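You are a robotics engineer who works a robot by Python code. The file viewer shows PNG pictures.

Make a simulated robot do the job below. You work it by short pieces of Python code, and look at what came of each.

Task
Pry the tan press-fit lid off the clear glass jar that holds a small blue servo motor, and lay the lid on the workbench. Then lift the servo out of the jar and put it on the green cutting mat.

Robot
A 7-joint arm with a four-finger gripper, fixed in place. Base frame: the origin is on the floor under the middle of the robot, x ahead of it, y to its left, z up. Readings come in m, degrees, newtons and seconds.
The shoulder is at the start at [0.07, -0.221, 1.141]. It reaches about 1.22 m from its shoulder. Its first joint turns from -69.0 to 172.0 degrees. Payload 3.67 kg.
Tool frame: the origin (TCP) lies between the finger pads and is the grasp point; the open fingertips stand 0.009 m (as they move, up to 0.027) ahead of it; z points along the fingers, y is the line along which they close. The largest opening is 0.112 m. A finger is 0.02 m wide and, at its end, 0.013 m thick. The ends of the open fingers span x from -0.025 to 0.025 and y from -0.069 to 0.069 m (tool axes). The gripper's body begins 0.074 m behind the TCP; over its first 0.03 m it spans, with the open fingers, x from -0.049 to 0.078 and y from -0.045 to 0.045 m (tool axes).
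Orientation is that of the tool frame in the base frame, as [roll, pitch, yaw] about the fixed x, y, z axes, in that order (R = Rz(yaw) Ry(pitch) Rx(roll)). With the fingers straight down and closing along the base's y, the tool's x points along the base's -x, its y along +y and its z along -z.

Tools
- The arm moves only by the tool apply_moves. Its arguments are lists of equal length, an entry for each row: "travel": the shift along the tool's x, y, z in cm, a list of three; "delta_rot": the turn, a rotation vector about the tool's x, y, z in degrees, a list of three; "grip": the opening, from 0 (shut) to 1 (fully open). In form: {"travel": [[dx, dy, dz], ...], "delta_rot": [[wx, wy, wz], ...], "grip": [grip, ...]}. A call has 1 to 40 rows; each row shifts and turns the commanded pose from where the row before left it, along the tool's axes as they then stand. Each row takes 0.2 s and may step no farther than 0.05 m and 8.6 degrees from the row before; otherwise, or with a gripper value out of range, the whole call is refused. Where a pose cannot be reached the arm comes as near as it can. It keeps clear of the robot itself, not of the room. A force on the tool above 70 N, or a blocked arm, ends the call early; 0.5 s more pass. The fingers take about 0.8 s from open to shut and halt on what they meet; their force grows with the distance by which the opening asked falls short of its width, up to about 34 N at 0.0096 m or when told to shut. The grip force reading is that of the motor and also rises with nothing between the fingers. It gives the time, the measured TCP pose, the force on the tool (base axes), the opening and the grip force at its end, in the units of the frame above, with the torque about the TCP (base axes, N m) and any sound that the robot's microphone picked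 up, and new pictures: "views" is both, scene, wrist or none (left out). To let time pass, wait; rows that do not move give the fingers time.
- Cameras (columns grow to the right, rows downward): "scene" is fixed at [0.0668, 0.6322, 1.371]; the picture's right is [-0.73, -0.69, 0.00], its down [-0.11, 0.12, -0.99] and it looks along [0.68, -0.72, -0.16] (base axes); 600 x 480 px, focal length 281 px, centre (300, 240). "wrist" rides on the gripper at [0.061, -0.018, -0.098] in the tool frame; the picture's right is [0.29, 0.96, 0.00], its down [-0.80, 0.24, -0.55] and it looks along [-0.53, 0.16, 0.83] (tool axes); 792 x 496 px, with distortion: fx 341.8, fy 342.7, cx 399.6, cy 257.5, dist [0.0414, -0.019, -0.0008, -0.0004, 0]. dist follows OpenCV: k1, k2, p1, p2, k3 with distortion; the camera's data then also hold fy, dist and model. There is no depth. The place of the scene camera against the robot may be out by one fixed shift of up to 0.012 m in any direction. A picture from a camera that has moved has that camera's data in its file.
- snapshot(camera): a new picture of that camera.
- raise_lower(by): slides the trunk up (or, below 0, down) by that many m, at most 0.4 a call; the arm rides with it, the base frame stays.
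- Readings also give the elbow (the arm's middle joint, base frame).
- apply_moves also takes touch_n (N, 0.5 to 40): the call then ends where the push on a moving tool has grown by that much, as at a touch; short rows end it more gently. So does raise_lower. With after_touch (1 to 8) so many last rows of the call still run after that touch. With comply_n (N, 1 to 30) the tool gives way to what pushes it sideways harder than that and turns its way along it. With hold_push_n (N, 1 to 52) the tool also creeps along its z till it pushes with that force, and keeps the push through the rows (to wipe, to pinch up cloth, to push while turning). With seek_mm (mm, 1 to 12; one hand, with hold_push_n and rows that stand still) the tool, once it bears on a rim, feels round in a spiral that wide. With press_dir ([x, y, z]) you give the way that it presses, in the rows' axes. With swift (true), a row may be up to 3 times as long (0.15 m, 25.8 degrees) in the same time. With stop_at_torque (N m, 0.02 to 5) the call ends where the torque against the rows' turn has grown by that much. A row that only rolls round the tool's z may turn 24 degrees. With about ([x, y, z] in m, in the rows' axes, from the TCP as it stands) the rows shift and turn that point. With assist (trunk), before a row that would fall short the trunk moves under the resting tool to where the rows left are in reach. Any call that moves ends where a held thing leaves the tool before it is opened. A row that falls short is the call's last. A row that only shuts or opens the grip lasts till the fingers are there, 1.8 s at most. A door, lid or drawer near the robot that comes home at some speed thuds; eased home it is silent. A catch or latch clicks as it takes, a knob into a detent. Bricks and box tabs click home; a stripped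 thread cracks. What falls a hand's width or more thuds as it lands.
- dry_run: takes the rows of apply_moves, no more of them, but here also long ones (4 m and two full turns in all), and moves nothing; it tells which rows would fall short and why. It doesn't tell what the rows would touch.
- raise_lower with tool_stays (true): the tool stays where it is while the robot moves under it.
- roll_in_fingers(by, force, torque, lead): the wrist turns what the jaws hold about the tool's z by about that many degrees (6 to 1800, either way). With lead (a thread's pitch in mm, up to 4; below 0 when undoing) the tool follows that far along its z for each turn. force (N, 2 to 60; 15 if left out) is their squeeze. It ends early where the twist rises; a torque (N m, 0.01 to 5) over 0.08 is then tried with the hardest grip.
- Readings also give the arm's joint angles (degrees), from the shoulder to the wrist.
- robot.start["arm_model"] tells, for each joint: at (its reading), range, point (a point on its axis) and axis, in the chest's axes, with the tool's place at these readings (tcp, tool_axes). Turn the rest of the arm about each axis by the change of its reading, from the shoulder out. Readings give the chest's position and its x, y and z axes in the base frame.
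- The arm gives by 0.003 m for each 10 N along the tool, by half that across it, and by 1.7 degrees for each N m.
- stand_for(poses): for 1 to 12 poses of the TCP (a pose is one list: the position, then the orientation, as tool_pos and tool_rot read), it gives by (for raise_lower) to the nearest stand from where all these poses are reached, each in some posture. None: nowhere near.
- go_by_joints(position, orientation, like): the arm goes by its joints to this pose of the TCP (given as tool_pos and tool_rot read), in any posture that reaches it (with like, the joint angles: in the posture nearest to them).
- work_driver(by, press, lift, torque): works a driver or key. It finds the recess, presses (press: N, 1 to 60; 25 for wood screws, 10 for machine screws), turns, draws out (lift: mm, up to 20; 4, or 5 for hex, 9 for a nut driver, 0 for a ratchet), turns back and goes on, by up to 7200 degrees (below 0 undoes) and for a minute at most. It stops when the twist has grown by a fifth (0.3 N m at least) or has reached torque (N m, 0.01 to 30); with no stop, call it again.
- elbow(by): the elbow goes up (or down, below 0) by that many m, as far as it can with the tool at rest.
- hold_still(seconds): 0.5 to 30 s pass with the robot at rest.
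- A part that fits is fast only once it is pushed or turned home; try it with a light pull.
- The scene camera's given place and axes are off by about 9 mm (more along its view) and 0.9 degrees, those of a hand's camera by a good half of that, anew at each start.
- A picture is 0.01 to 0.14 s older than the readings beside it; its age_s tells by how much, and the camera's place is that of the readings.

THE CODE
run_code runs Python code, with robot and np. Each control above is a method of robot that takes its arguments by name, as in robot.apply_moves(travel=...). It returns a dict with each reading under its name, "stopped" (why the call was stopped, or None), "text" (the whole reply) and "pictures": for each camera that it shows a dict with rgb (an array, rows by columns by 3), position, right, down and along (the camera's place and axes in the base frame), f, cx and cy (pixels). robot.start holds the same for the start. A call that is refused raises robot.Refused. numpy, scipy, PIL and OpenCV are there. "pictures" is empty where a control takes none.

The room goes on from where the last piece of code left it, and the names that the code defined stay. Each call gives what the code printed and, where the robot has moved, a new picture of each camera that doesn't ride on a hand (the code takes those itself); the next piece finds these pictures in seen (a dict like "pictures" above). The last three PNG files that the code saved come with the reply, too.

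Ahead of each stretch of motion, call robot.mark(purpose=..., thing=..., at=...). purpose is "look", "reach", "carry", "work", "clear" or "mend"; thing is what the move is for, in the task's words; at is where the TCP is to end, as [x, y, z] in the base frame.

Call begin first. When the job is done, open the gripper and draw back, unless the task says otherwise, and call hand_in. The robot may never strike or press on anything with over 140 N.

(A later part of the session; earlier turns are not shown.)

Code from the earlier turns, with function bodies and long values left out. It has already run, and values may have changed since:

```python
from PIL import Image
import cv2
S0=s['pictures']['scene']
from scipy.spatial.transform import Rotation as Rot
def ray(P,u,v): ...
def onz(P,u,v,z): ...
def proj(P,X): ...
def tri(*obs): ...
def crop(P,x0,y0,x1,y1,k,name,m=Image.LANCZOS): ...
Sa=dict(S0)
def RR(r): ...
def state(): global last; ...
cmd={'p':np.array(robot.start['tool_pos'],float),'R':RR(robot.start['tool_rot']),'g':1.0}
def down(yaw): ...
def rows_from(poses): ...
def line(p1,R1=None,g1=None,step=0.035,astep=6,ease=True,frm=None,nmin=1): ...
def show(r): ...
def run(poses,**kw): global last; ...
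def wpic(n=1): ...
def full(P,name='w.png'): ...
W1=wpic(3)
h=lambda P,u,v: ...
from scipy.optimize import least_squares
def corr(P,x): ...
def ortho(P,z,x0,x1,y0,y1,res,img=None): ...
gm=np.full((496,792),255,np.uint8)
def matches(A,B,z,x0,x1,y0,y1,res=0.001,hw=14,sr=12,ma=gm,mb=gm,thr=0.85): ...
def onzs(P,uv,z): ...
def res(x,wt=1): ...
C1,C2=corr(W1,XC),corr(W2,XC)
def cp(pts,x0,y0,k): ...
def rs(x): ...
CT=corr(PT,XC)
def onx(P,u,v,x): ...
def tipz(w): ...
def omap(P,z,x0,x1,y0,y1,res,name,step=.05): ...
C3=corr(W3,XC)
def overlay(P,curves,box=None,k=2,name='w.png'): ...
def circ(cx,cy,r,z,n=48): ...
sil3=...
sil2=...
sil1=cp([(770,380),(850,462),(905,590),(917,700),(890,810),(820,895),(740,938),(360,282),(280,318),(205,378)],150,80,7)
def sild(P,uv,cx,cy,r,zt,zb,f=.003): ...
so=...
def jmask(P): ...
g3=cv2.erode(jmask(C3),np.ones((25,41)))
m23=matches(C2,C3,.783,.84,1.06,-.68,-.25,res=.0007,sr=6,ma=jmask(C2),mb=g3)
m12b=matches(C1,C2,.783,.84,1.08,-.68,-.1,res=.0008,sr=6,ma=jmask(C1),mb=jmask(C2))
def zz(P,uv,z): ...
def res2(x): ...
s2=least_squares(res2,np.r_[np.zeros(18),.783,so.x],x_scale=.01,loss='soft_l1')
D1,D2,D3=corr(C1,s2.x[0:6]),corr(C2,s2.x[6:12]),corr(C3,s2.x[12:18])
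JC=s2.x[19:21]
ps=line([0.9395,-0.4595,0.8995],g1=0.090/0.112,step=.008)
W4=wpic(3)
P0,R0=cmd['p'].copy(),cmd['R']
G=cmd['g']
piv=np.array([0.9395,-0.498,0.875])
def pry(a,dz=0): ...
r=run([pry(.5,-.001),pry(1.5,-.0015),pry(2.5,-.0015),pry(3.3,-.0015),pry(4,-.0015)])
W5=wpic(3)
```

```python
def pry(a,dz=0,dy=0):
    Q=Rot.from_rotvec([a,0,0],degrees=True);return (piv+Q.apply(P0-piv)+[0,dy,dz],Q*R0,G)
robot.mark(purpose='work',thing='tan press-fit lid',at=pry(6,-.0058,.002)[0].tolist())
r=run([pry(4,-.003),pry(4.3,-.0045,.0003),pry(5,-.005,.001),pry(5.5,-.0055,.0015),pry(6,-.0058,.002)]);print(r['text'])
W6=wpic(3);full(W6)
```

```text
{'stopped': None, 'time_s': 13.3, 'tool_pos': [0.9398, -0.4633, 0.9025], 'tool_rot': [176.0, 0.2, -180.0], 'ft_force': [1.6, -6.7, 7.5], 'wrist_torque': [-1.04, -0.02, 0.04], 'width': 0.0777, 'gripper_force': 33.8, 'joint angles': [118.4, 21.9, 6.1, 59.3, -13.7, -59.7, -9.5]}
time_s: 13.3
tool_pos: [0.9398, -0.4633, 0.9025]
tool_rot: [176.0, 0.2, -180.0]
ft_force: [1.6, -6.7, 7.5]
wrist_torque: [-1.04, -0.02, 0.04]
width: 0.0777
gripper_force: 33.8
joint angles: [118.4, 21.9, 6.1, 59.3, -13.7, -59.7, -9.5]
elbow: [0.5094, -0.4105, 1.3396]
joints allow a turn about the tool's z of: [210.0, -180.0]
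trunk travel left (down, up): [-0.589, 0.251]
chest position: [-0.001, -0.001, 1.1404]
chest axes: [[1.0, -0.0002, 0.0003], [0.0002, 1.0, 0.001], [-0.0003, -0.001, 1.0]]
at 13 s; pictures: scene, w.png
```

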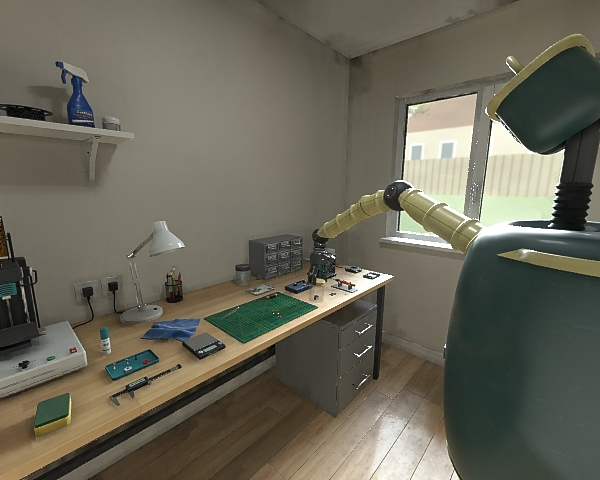

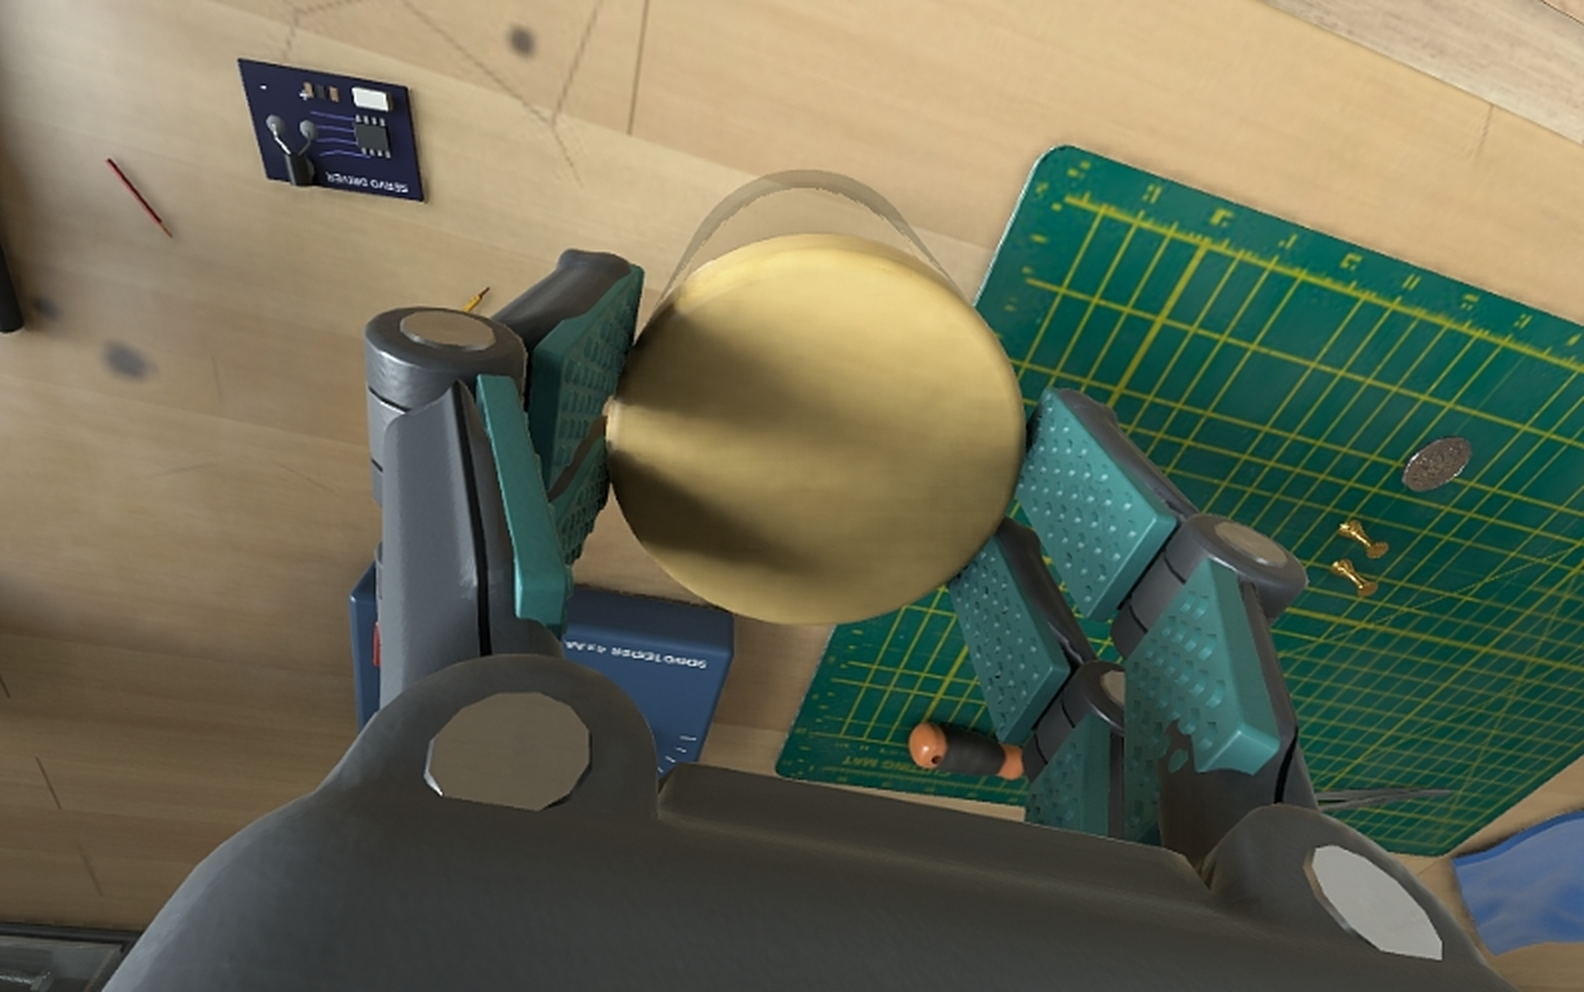

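```python
def strip(Ps,box,k,name):
    x0,y0,x1,y1=box
    Image.fromarray(np.vstack([np.array(Image.fromarray(P['rgb'][y0:y1,x0:x1]).resize(((x1-x0)*k,(y1-y0)*k),Image.LANCZOS)) for P in Ps])).save(name)
strip([W4,W5,W6],(310,75,510,165),4,'c.png')
```

```text
at 13 s; pictures: c.png
```

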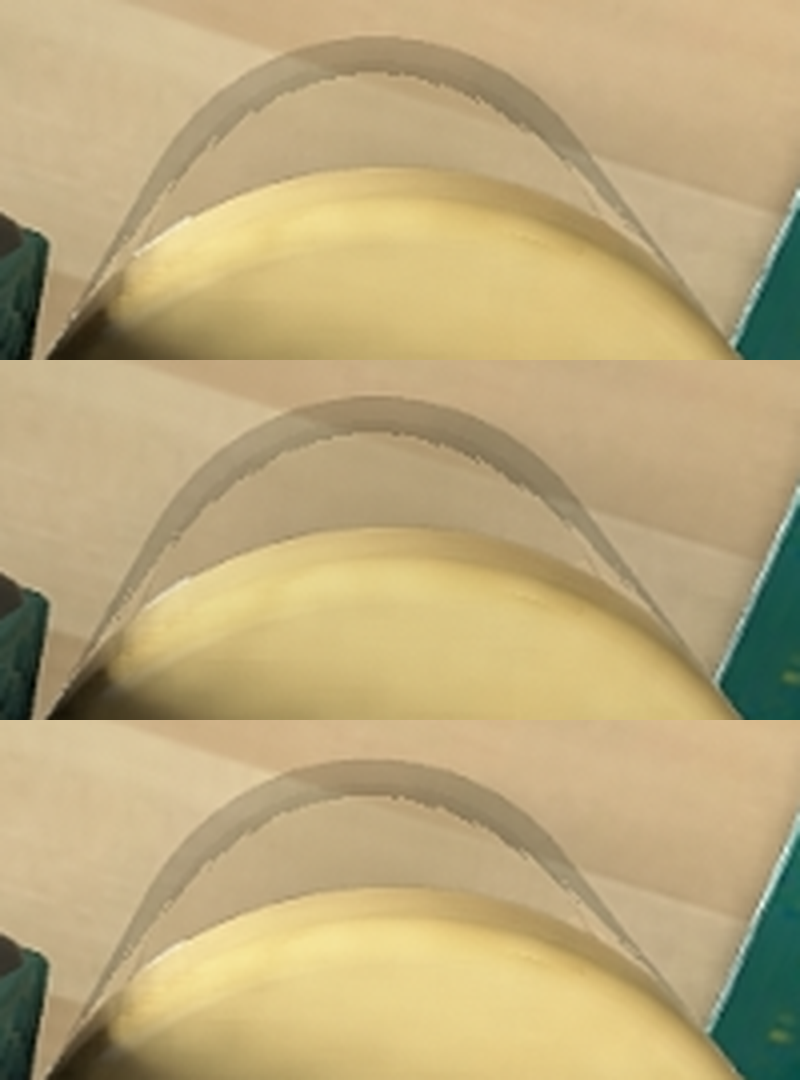

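```python
robot.mark(purpose='work',thing='tan press-fit lid',at=pry(8,-.0075,.0055)[0].tolist())
r=run([pry(6.3,-.0068,.0025),pry(6.8,-.0075,.0035),pry(7.4,-.0075,.0045),pry(8,-.0075,.0055)]);print(r['text'])
W7=wpic(3);full(W7);strip([W4,W6,W7],(310,75,510,165),4,'c.png')
```

```text
{'stopped': None, 'time_s': 14.4, 'tool_pos': [0.939, -0.4596, 0.9022], 'tool_rot': [173.3, 0.4, 179.7], 'ft_force': [-0.3, -4.1, 9.2], 'wrist_torque': [-0.82, -0.07, 0.03], 'width': 0.0777, 'gripper_force': 33.7, 'joint angles': [118.2, 23.0, 7.3, 59.1, -12.5, -60.2, -10.2]}
time_s: 14.4
tool_pos: [0.939, -0.4596, 0.9022]
tool_rot: [173.3, 0.4, 179.7]
ft_force: [-0.3, -4.1, 9.2]
wrist_torque: [-0.82, -0.07, 0.03]
width: 0.0777
gripper_force: 33.7
joint angles: [118.2, 23.0, 7.3, 59.1, -12.5, -60.2, -10.2]
elbow: [0.5092, -0.4206, 1.334]
joints allow a turn about the tool's z of: [210.0, -180.0]
trunk travel left (down, up): [-0.589, 0.251]
chest position: [-0.0011, -0.0008, 1.1404]
chest axes: [[1.0, 0.0001, 0.0004], [-0.0001, 1.0, 0.0008], [-0.0004, -0.0008, 1.0]]
at 14 s; pictures: scene, w.png, c.png
```

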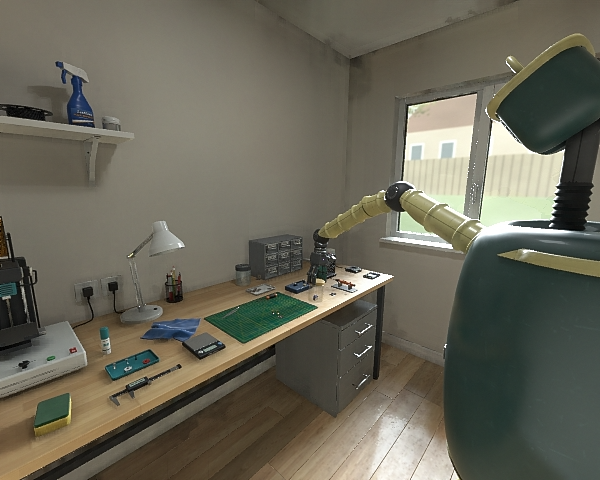

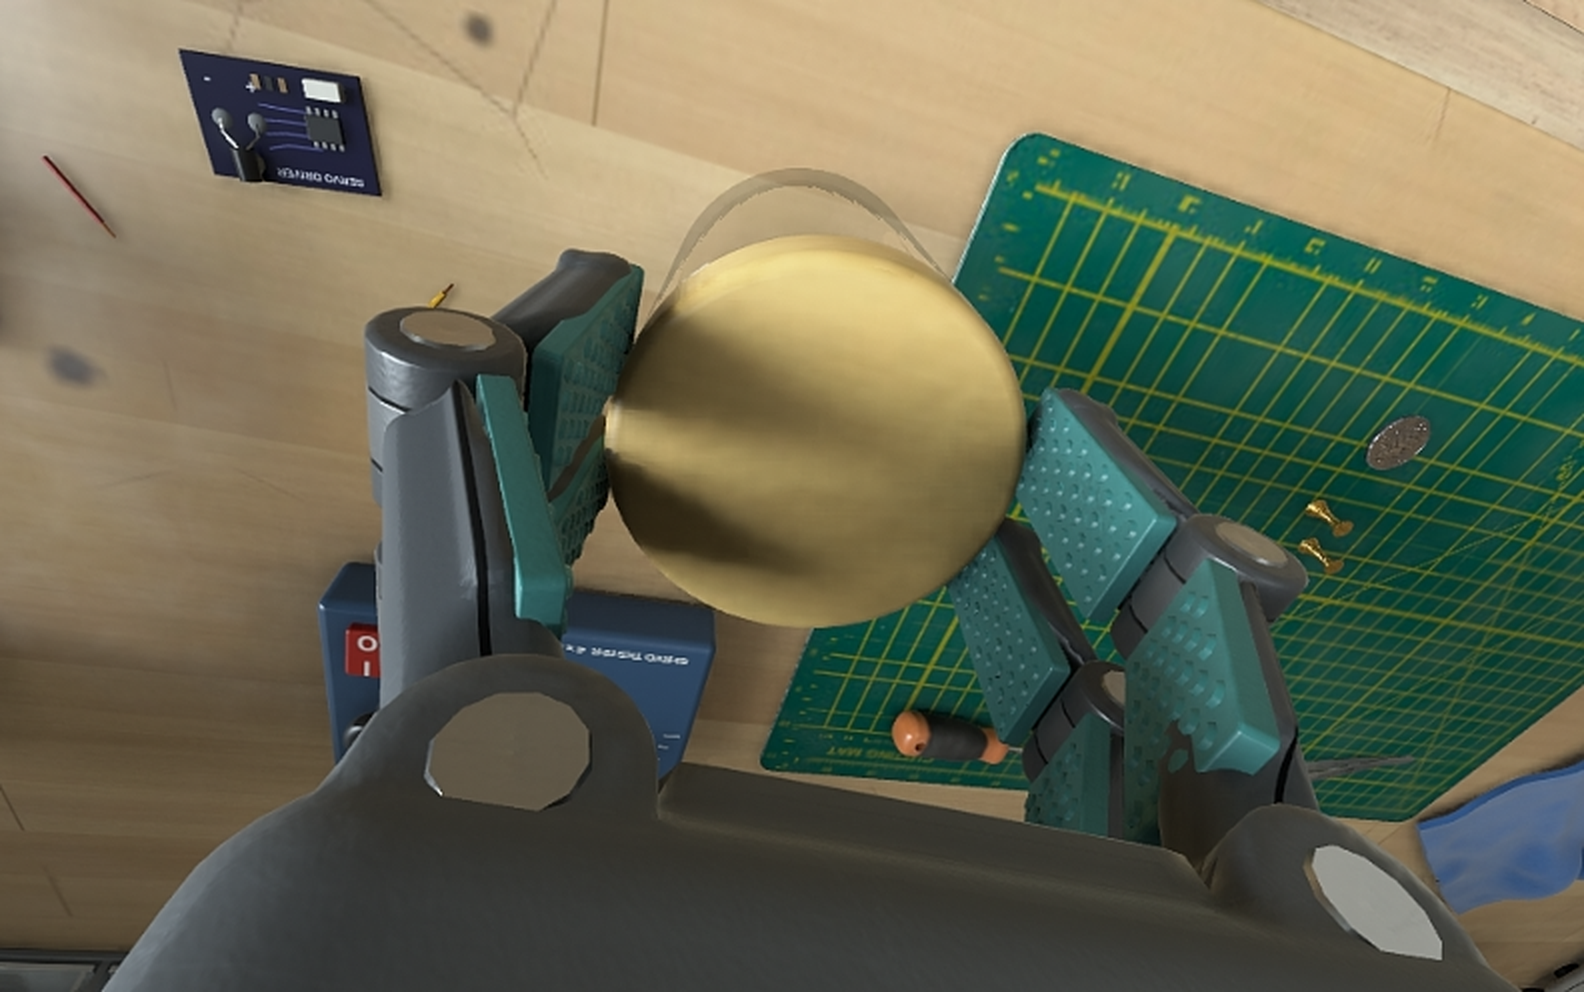

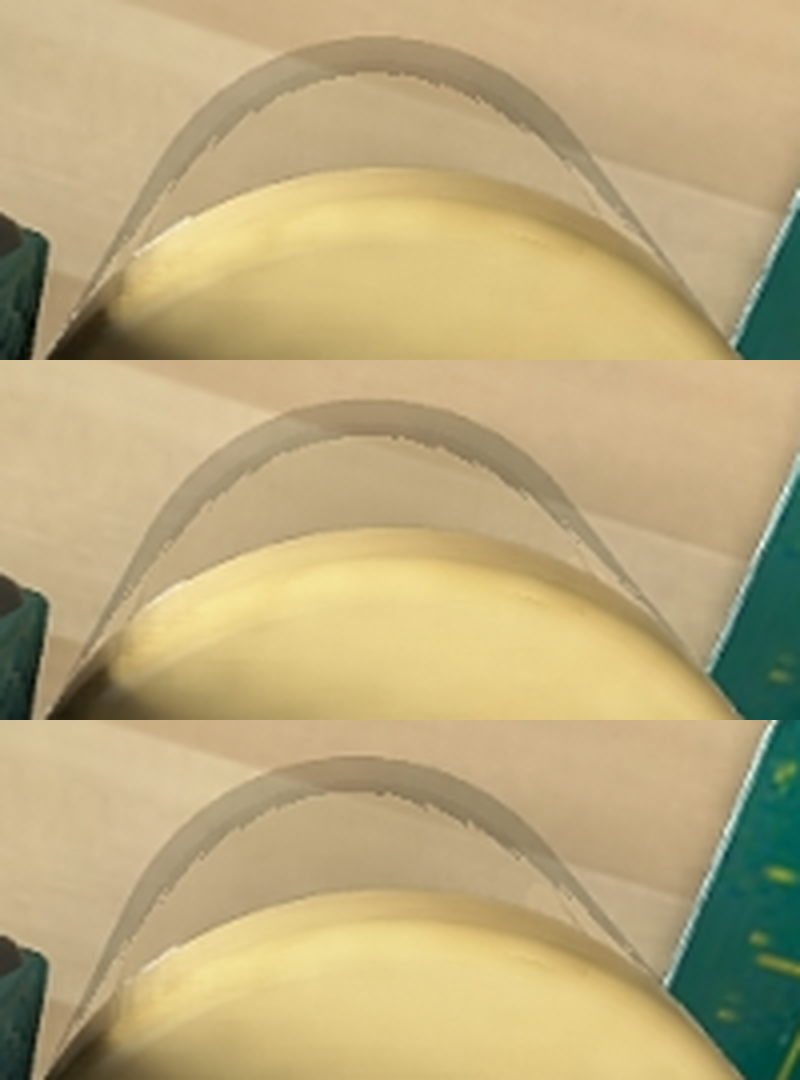

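```python
def lidedge(P,c=(408,215)):
    im=P['rgb'].astype(np.float32);f=(im[...,0]+im[...,1])/2/(im[...,2]+1)
    lab=cv2.cvtColor(P['rgb'],cv2.COLOR_RGB2LAB).astype(np.float32);out=[]
    for a in np.radians(np.arange(0,360,6)):
        r0=1/np.sqrt((np.cos(a)/104)**2+(np.sin(a)/97.5)**2);rr=np.arange(r0-5,r0+5,.1)
        u=(c[0]+rr*np.cos(a)).astype(np.float32)[None];v=(c[1]+rr*np.sin(a)).astype(np.float32)[None]
        s=cv2.remap(cv2.GaussianBlur(lab,(0,0),.7),u,v,cv2.INTER_CUBIC)[0]*[1,2,2]
        g=np.linalg.norm(s[10:]-s[:-10],axis=1);i=g.argmax()+5;out.append((u[0,i],v[0,i]))
    return np.array(out)
def toolcam(rx,ry,cx,cy,cz):
    # camera in lid frame (z up, origin at lid top centre)
    M=Rot.from_rotvec([rx,ry,0]).as_matrix()@np.diag([-1,1,-1.]);Q=dict(CT)
    Q['position']=M.T@(CT['position']-[cx,cy,cz])
    for k in('right','down','along'):Q[k]=M.T@CT[k]
    return Q
for P in (W4,W5,W6,W7):
    e=lidedge(P)
    s=least_squares(lambda x:sild(toolcam(0,0,*x[:3]),e,0,0,.040,0,-x[3])*1000,[0,0,.012,.013],x_scale=.01,loss='soft_l1',f_scale=.15);print(s.x,np.median(abs(s.fun)))
strip([W4,W7],(250,105,570,325),3,'c.png')
acc=np.mean([robot.snapshot(camera='scene')['pictures']['scene']['rgb'].astype(float) for i in range(6)],0)
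Sb=dict(S0);Sb['rgb']=acc.astype(np.uint8);crop(Sb,298,262,338,310,20,'s.png',Image.BICUBIC)
```

```text
[-0.0001 -0.0001  0.0121  0.0132] 0.11239625258555735
[-0.     -0.0001  0.0121  0.0128] 0.12461198176732038
[-0.0001 -0.0001  0.0119  0.0132] 0.13182584188159777
[ 0.0002 -0.0004  0.0108  0.011 ] 0.14489885831729318
at 14 s; pictures: c.png, s.png
```

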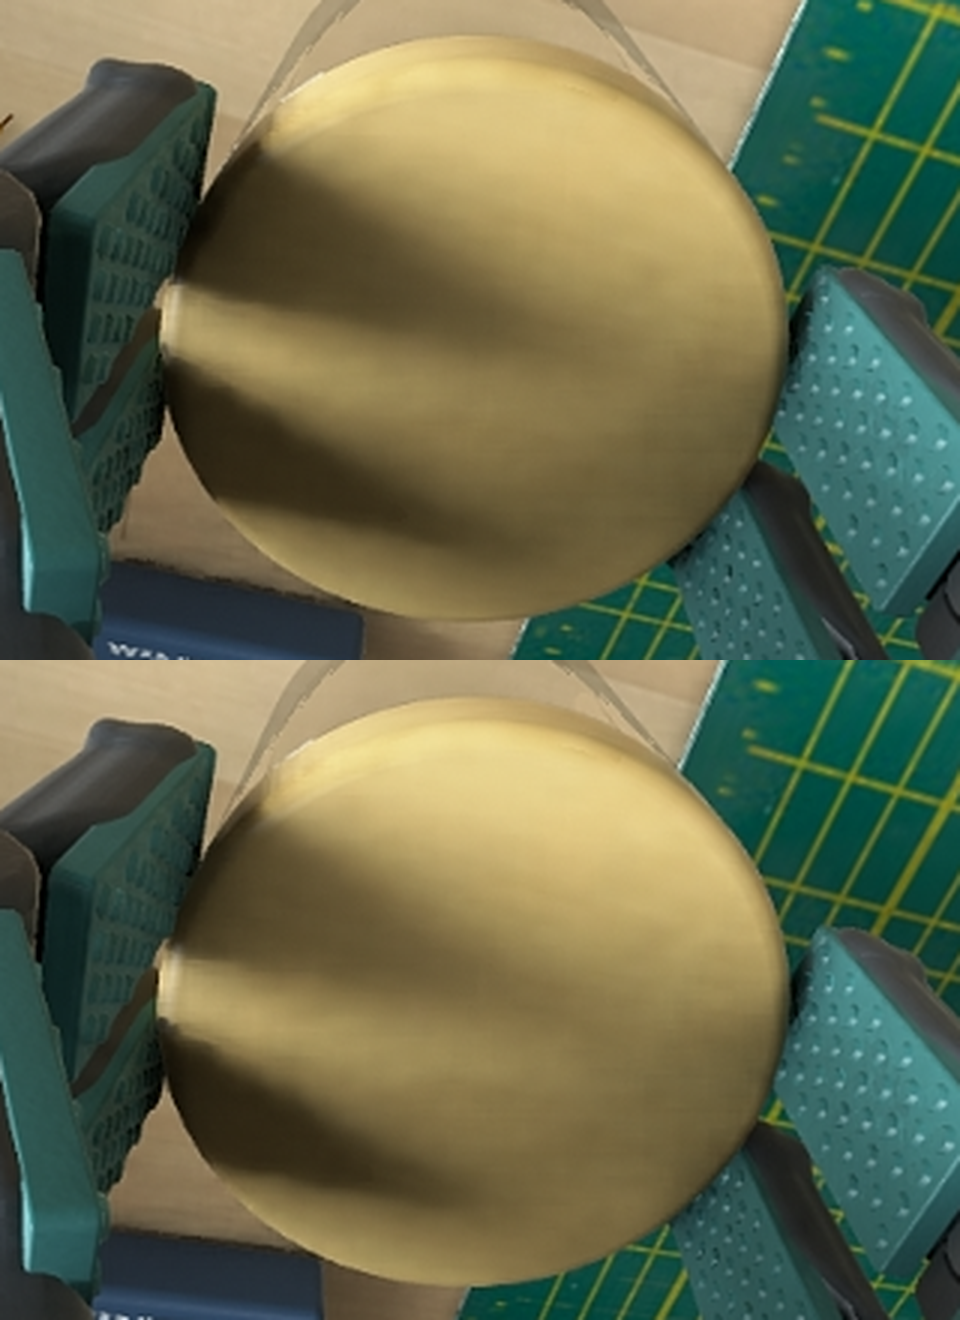

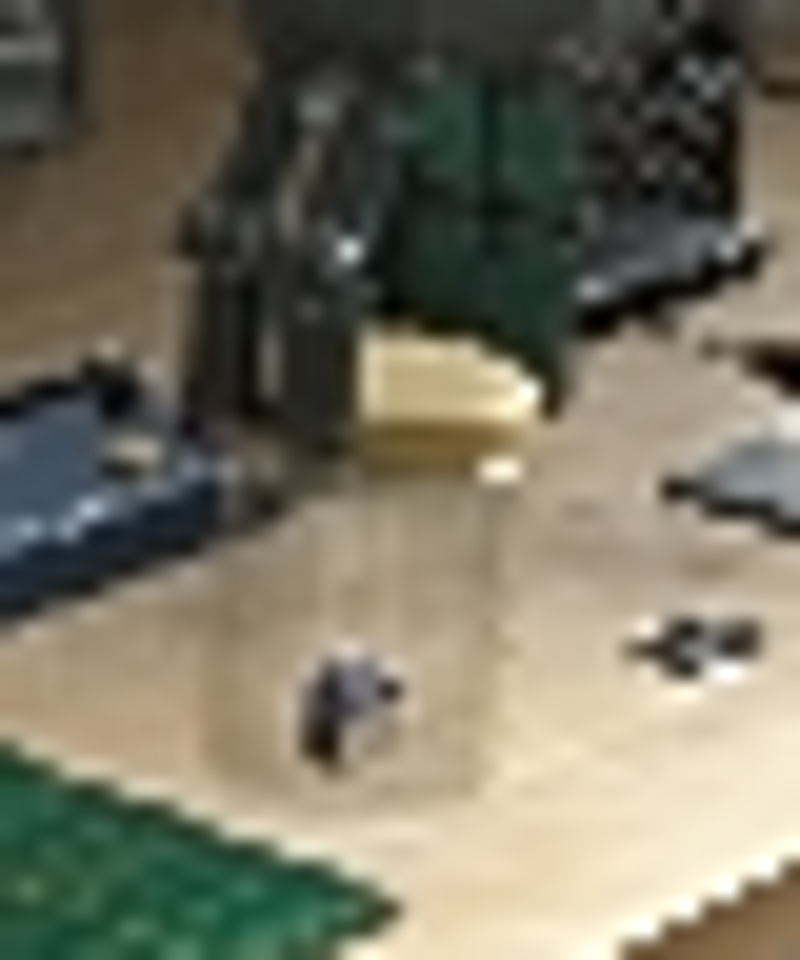

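```python
robot.mark(purpose='work',thing='tan press-fit lid',at=pry(1,.006,0)[0].tolist())
r=run([pry(6.5,-.005,.004),pry(4.5,-.003,.002),pry(2.5,-.002,.001),pry(1,-.0015,0),pry(1,.001,0),pry(1,.0035,0),pry(1,.006,0),pry(1,.006,0),pry(1,.006,0),pry(1,.006,0)]);print(r['text'])
W8=wpic(3);full(W8);strip([W4,W7,W8],(310,75,510,165),4,'c.png')
```

```text
{'stopped': None, 'time_s': 16.4, 'tool_pos': [0.9395, -0.4581, 0.9069], 'tool_rot': [179.2, 0.0, 179.8], 'ft_force': [0.7, 0.9, -2.7], 'wrist_torque': [0.01, 0.01, 0.0], 'width': 0.0777, 'gripper_force': 34.3, 'joint angles': [119.2, 20.0, 4.3, 60.3, -14.7, -59.0, -7.6]}
time_s: 16.4
tool_pos: [0.9395, -0.4581, 0.9069]
tool_rot: [179.2, 0.0, 179.8]
ft_force: [0.7, 0.9, -2.7]
mean force: [-0.15, 0.33, -3.0]
wrist_torque: [0.01, 0.01, 0.0]
width: 0.0777
gripper_force: 34.3
joint angles: [119.2, 20.0, 4.3, 60.3, -14.7, -59.0, -7.6]
elbow: [0.5189, -0.3985, 1.346]
joints allow a turn about the tool's z of: [210.0, -180.0]
trunk travel left (down, up): [-0.589, 0.251]
chest position: [0.0011, 0.0004, 1.1399]
chest axes: [[1.0, 0.0, -0.0006], [0.0, 1.0, 0.0007], [0.0006, -0.0007, 1.0]]
at 16 s; pictures: scene, w.png, c.png
```

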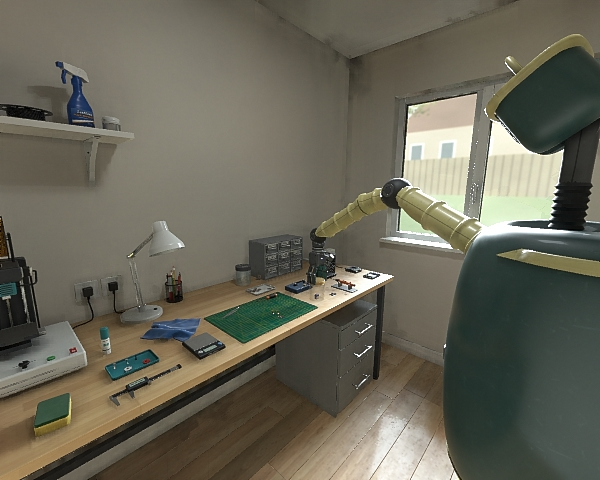

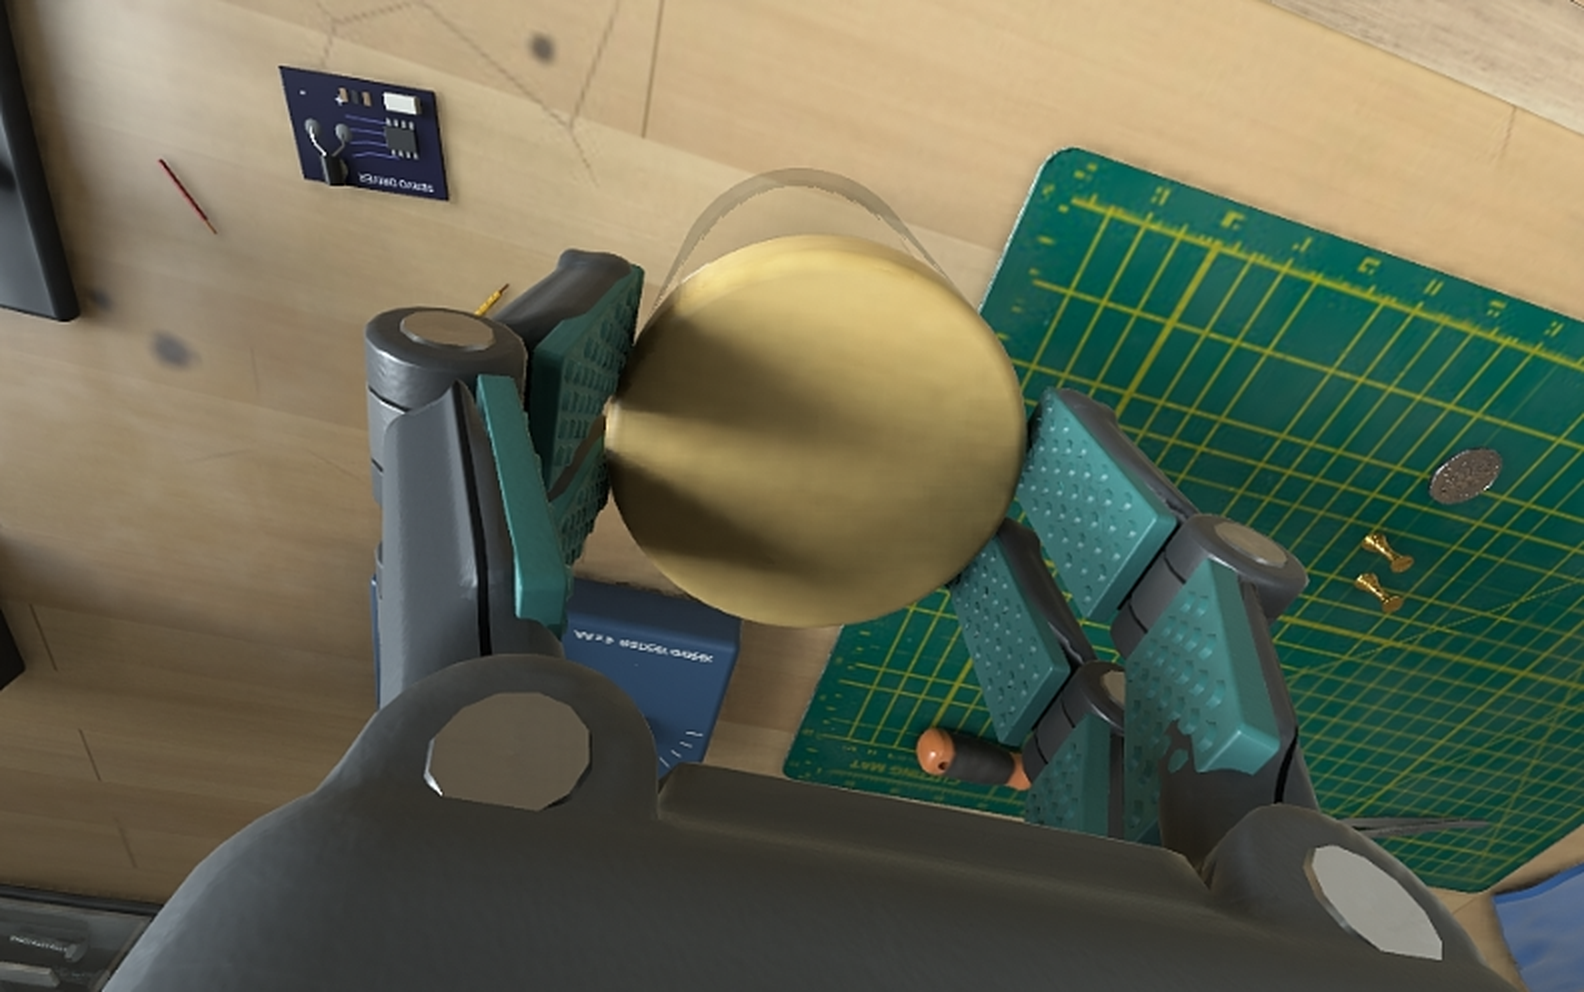

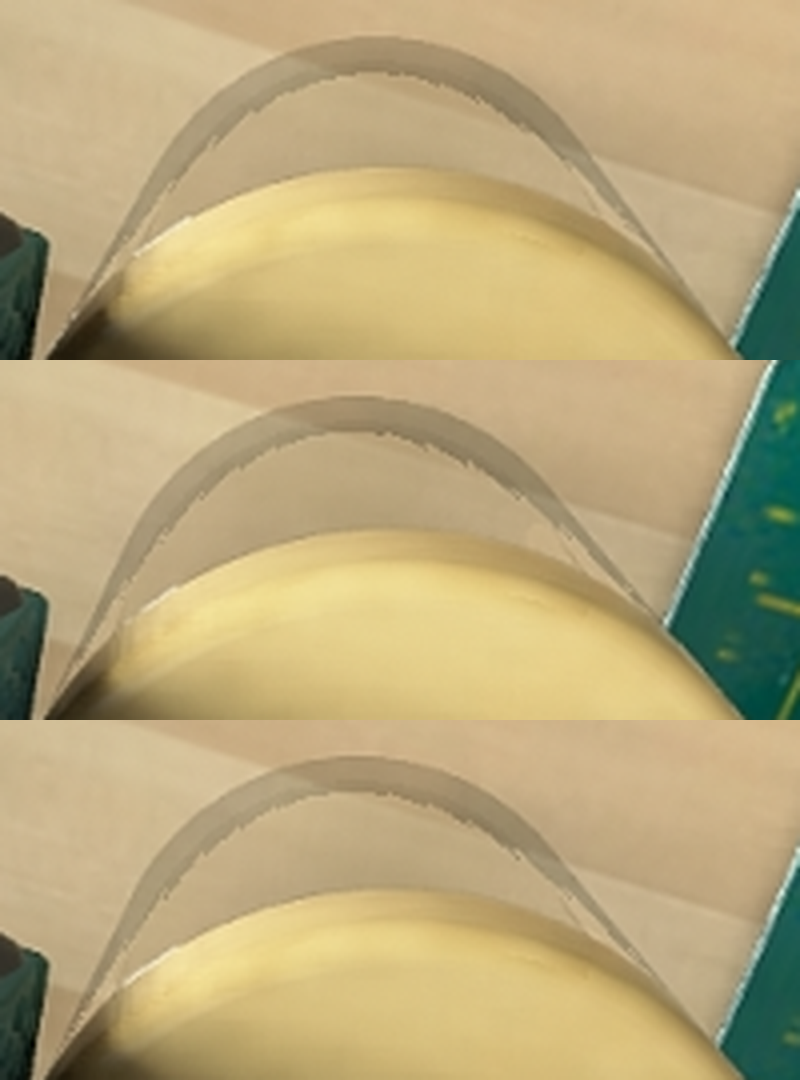

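```python
def ony(P,u,v,y):
    o,d=ray(P,u,v);return o+d*(y-o[1])/d[1]
for (u,v),y in zip(cp([(215,85),(820,265),(775,420),(750,468),(668,565),(168,280)],250,105,3),[-1,1,1,1,1,-1]): print(ony(CT,u,v,y*.03885))
W8=wpic(10)
strip([W8],(285,110,385,240),9,'a.png');strip([W8],(440,110,560,310),6,'b.png')
Q=dict(CT);Q['rgb']=W4['rgb']
overlay(Q,[circ(0,0,.04,.015,90),circ(0,0,.04,.0214,90),circ(0,0,.04,.0253,90),circ(0,0,.04,.117,90)],(290,75,530,200),6,'c.png')
```

```text
[ 0.0255 -0.0389  0.0204]
[0.0249 0.0388 0.0221]
[0.0066 0.0389 0.013 ]
[-0.001   0.0389  0.0128]
[-0.0249  0.0389  0.0211]
[ 0.006  -0.0389  0.0084]
at 16 s; pictures: a.png, b.png, c.png
```

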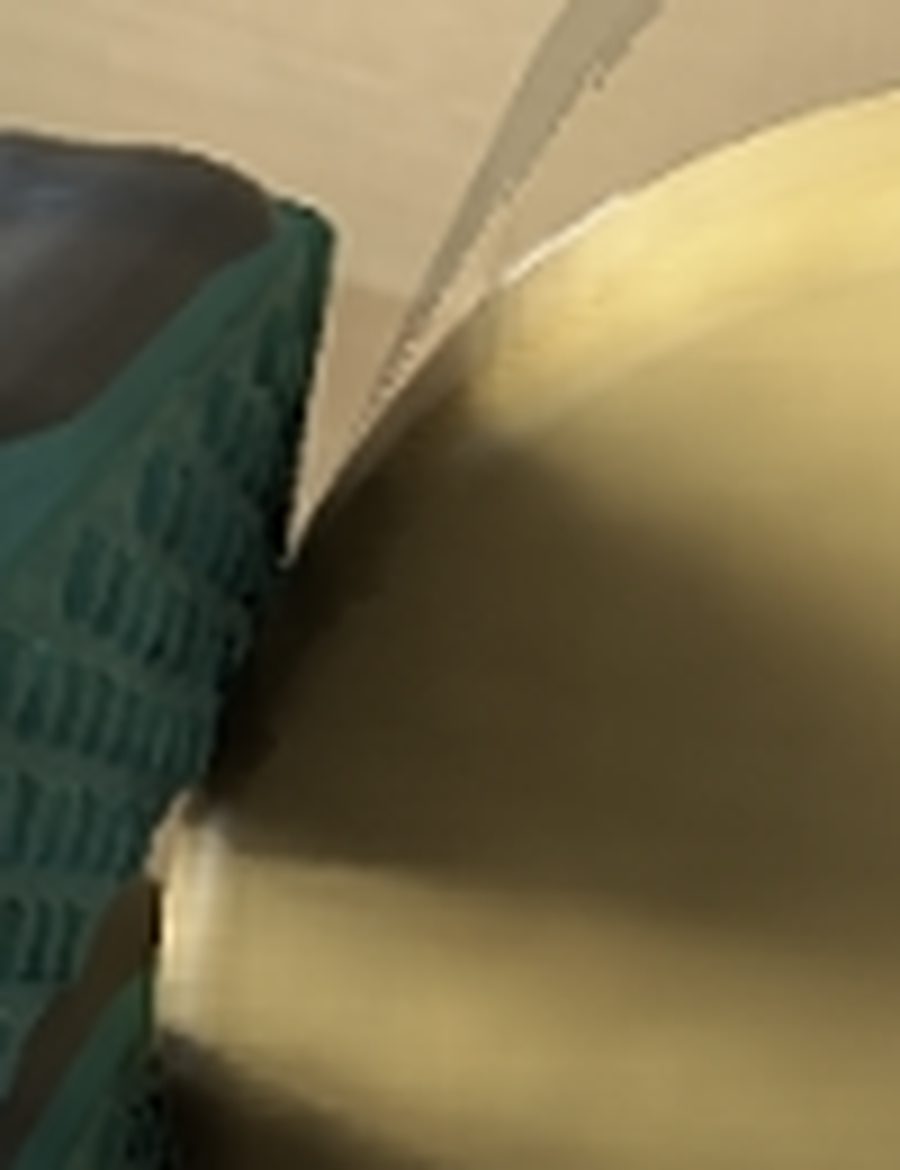

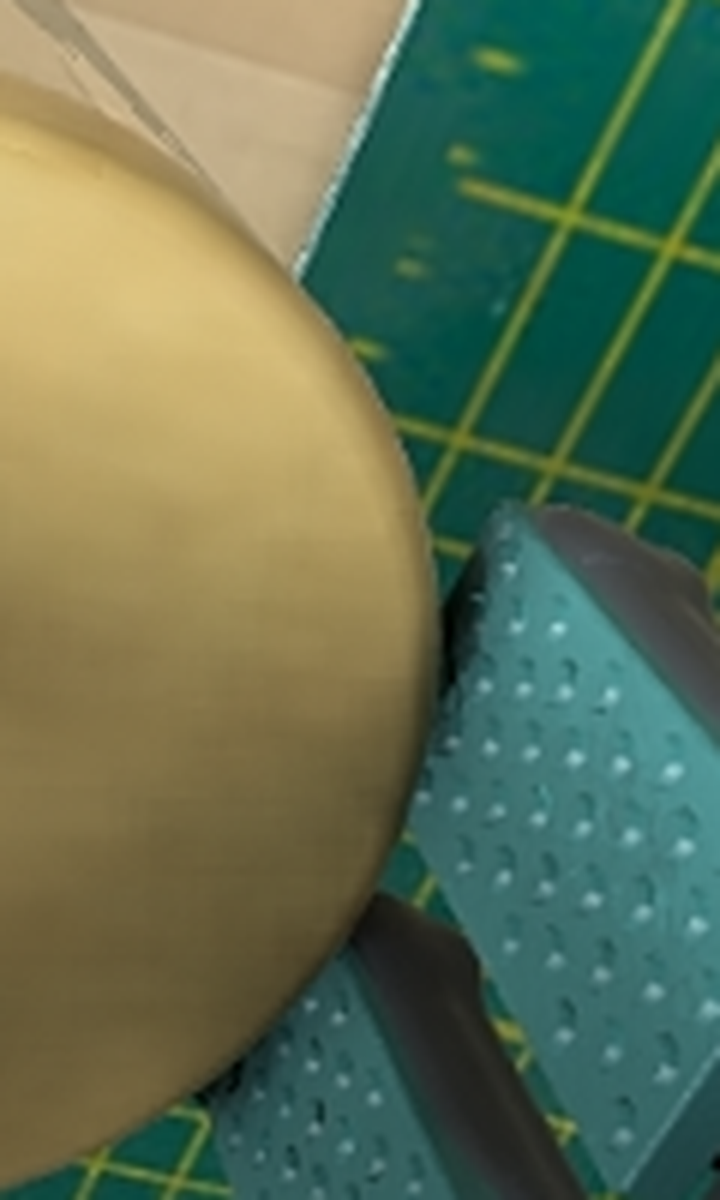

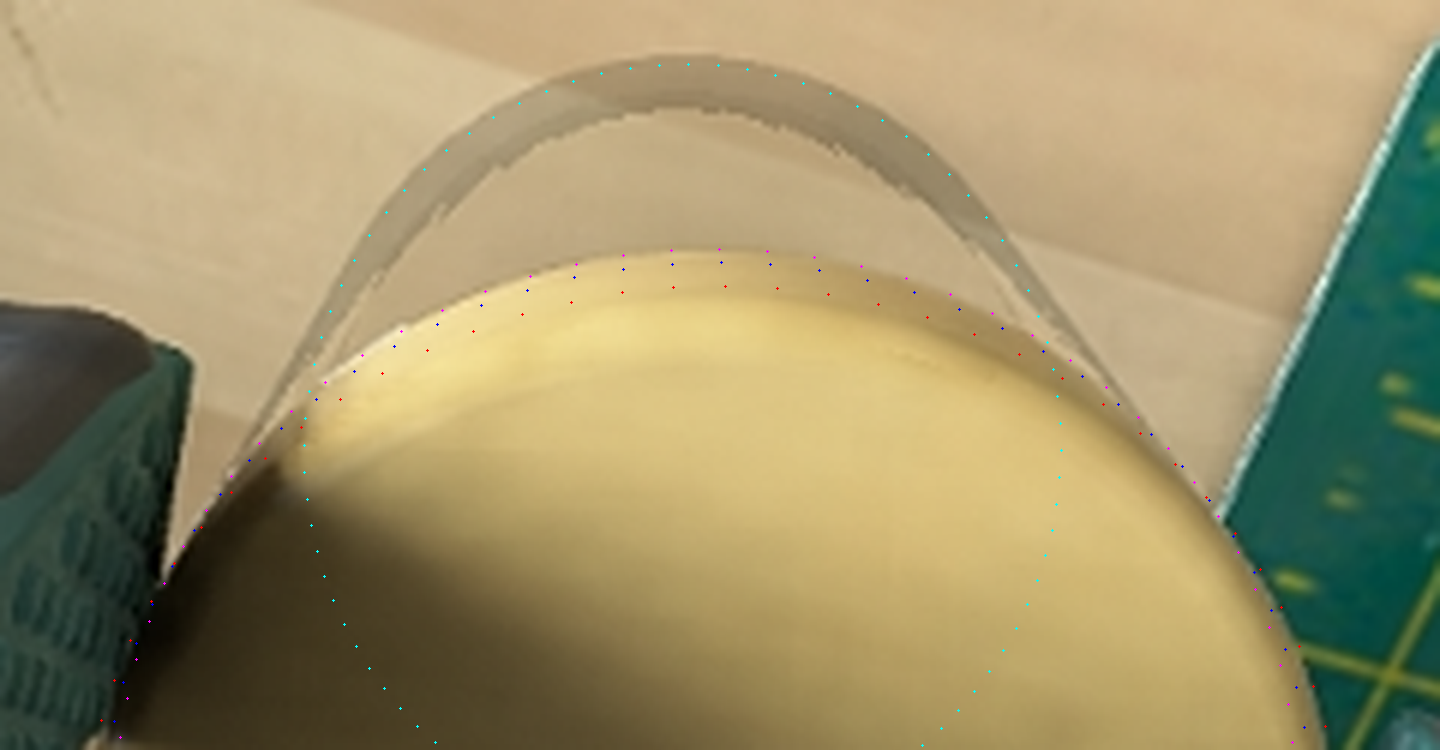

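```python
def jaredge(P):
    g=cv2.GaussianBlur(P['rgb'].astype(np.float32).mean(2),(0,0),.6);out=[]
    c=(404,165)
    base=cp([(270,400),(310,325),(350,252),(400,185),(460,130),(530,88),(610,62),(690,54),(770,62),(850,90),(920,137),(980,195),(1030,262),(1075,325)],290,75,6)
    for i,b in enumerate(base):
        t=base[min(i+1,len(base)-1)]-base[max(i-1,0)];t/=np.linalg.norm(t);n=np.array([t[1],-t[0]])
        rr=np.arange(-7,7,.1);s=0
        for k in(-1.5,0,1.5):
            u=(b[0]+rr*n[0]+k*t[0]).astype(np.float32)[None];v=(b[1]+rr*n[1]+k*t[1]).astype(np.float32)[None]
            s=s+cv2.remap(g,u,v,cv2.INTER_CUBIC)[0]
        j=(s[10:]-s[:-10]).argmax()+5;out.append(b+rr[j]*n)
    return np.array(out)
def jard(Q,uv,r=.04,H=.106):
    return np.min([np.linalg.norm(onzs(Q,uv,z)[:,:2],axis=1)-r for z in np.linspace(-H,-.013,60)],0)
e4=lidedge(W4);j4=jaredge(W4);x4=np.array([0,0,0,0,.0121])
b4=sild(toolcam(*x4),e4,0,0,.04,0,-.013);bj4=jard(toolcam(*x4),j4)
def rel(P):
    e=lidedge(P);j=jaredge(P)
    s=least_squares(lambda x:(sild(toolcam(*x),e,0,0,.040,0,-.013)-b4)*1000,x4,x_scale=.01,loss='cauchy',f_scale=.06)
    t=least_squares(lambda x:(jard(toolcam(x[0],x[1],*s.x[2:]),j)-bj4)*1000,[0,0],x_scale=.01,loss='soft_l1',f_scale=.1)
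    print('lid tilt',np.degrees(s.x[:2]).round(2),'pos mm',(s.x[2:]*1000).round(2),'res',np.median(abs(s.fun)).round(3),'| jar tilt',np.degrees(t.x).round(2),'res',t.fun.round(1))
for P in (W5,W6,W7,W8): rel(P)
```

```text
lid tilt [0.05 0.01] pos mm [ 0.    0.01 12.09] res 0.011 | jar tilt [ 0.09 -0.01] res [ 1.8 -0.  -0.  -0.  -0.1  0.   0.   0.   0.   0.  -0.  -0.   0.  -0. ]
lid tilt [ 0.59 -0.12] pos mm [ 0.06  0.08 11.81] res 0.049 | jar tilt [ 0.54 -0.33] res [ 1.8 -0.1  0.  -0.1 -0.1  0.   0.1 -0.1  0.1  0.1  0.1 -0.1 -0.2 -0.2]
lid tilt [ 2.15 -0.41] pos mm [ 0.13  0.33 11.04] res 0.112 | jar tilt [ 1.81 -0.47] res [ 1.7 -0.  -0.1 -0.1 -0.1  0.1 -0.   0.1  0.3  0.1 -0.  -0.1 -0.2 -1.9]
lid tilt [ 1.78 -0.82] pos mm [ 0.06  0.22 11.31] res 0.114 | jar tilt [ 1.59 -0.4 ] res [-1.1 -0.1  0.  -0.  -0.   0.1 -0.   0.1  0.2  0.1 -0.1 -0.1 -0.1 -0.1]
at 16 s; pictures: none, as the robot has not moved
```

```python
def spic(n=8):
    S=dict(S0);S['rgb']=np.mean([robot.snapshot(camera='scene')['pictures']['scene']['rgb'].astype(float) for i in range(n)],0).round().astype(np.uint8);return S
Sc=spic(10)
def side(Ps,box,k,name,m=Image.BICUBIC):
    x0,y0,x1,y1=box
    Image.fromarray(np.hstack([np.array(Image.fromarray(P['rgb'][y0:y1,x0:x1]).resize(((x1-x0)*k,(y1-y0)*k),m)) for P in Ps])).save(name)
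side([Sa,Sb,Sc],(304,272,330,308),20,'s.png',Image.NEAREST)
crop(W1,245,115,310,220,12,'c.png',Image.BICUBIC)
```

```text
at 16 s; pictures: s.png, c.png
```

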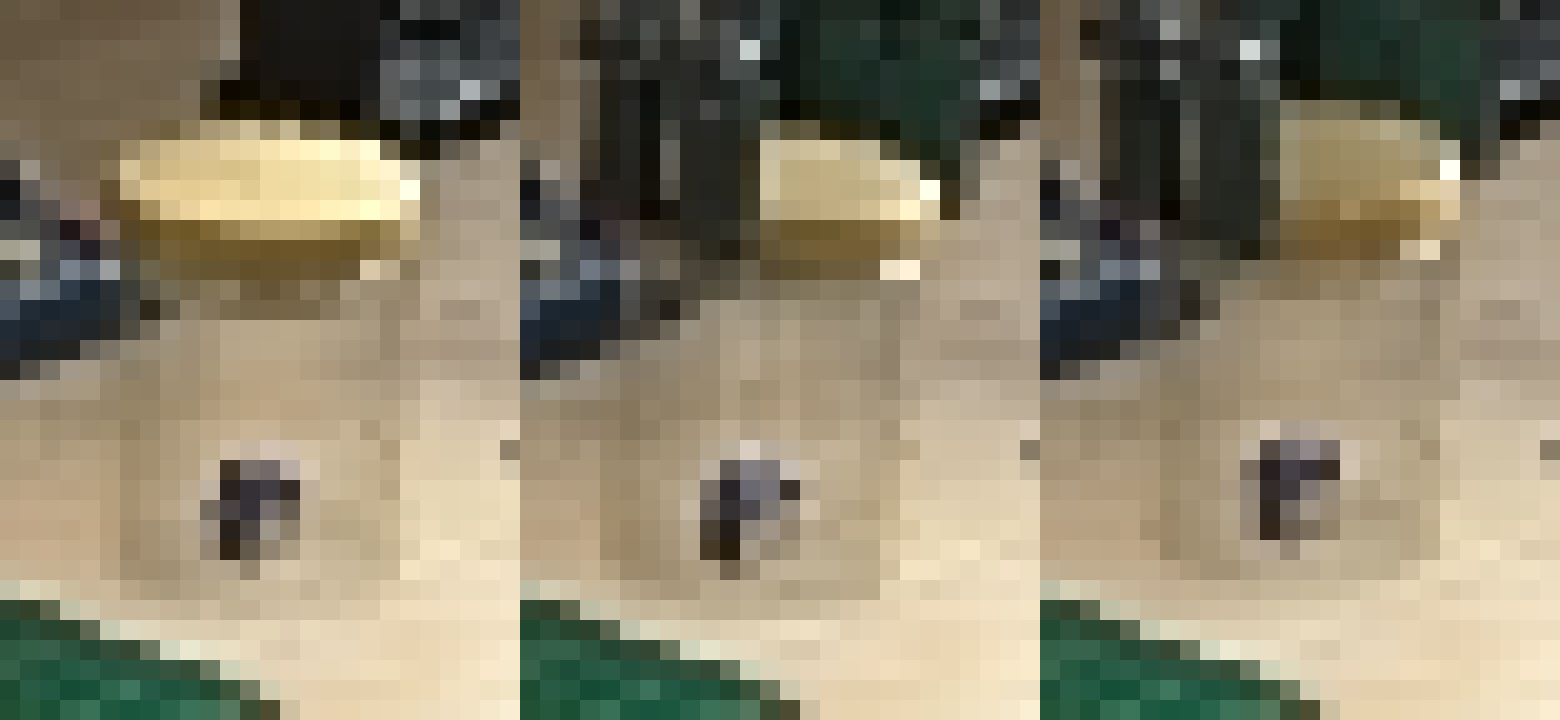

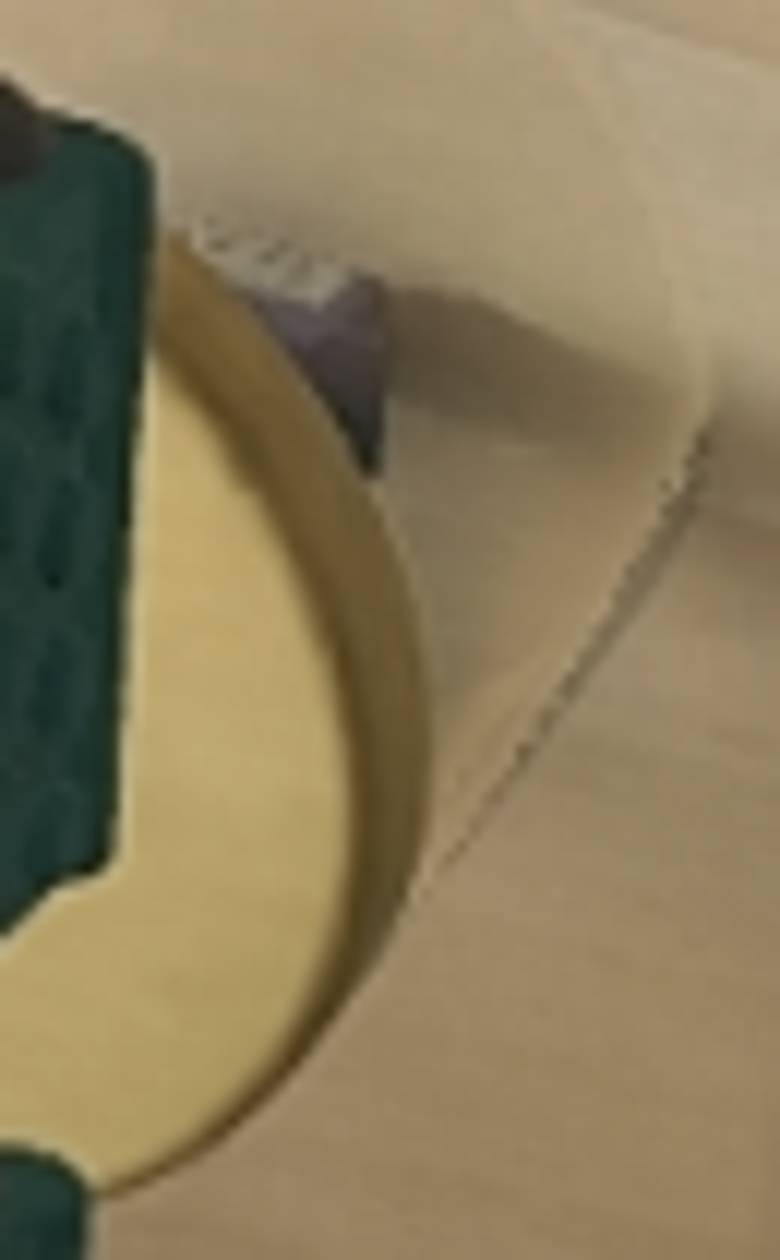

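```python
robot.mark(purpose='mend',thing='tan press-fit lid',at=[0.9395,-0.4584,0.9043])
a=pry(1.7,-.002);g2=.086/.112;P1=np.array([0.9395,-0.4584,0.9043])
r=run([pry(1.3,.003),pry(1.6,0),pry(1.7,-.0012),a,(a[0],a[1],g2),((a[0]+P1)/2,pry(.8)[1],g2),(P1,R0,g2)])
W9=wpic(4);full(W9);rel(W9)
```

```text
{'stopped': None, 'time_s': 18.3, 'tool_pos': [0.9387, -0.4593, 0.9058], 'tool_rot': [179.8, -0.1, 179.9], 'ft_force': [0.2, -0.4, 0.0], 'wrist_torque': [-0.02, 0.01, -0.01], 'width': 0.0859, 'gripper_force': 0.0, 'joint angles': [119.2, 19.7, 3.9, 60.5, -14.9, -58.6, -7.3]}
lid tilt [-4.38 -0.76] pos mm [-0.91 -1.57 15.44] res 0.54 | jar tilt [-0.11 -0.12] res [ 1.3 -0.3 -0.  -0.  -0.1  0.   0.  -0.   0.1  0.1 -0.1 -0.   0.  -0. ]
at 18 s; pictures: scene, w.png
```

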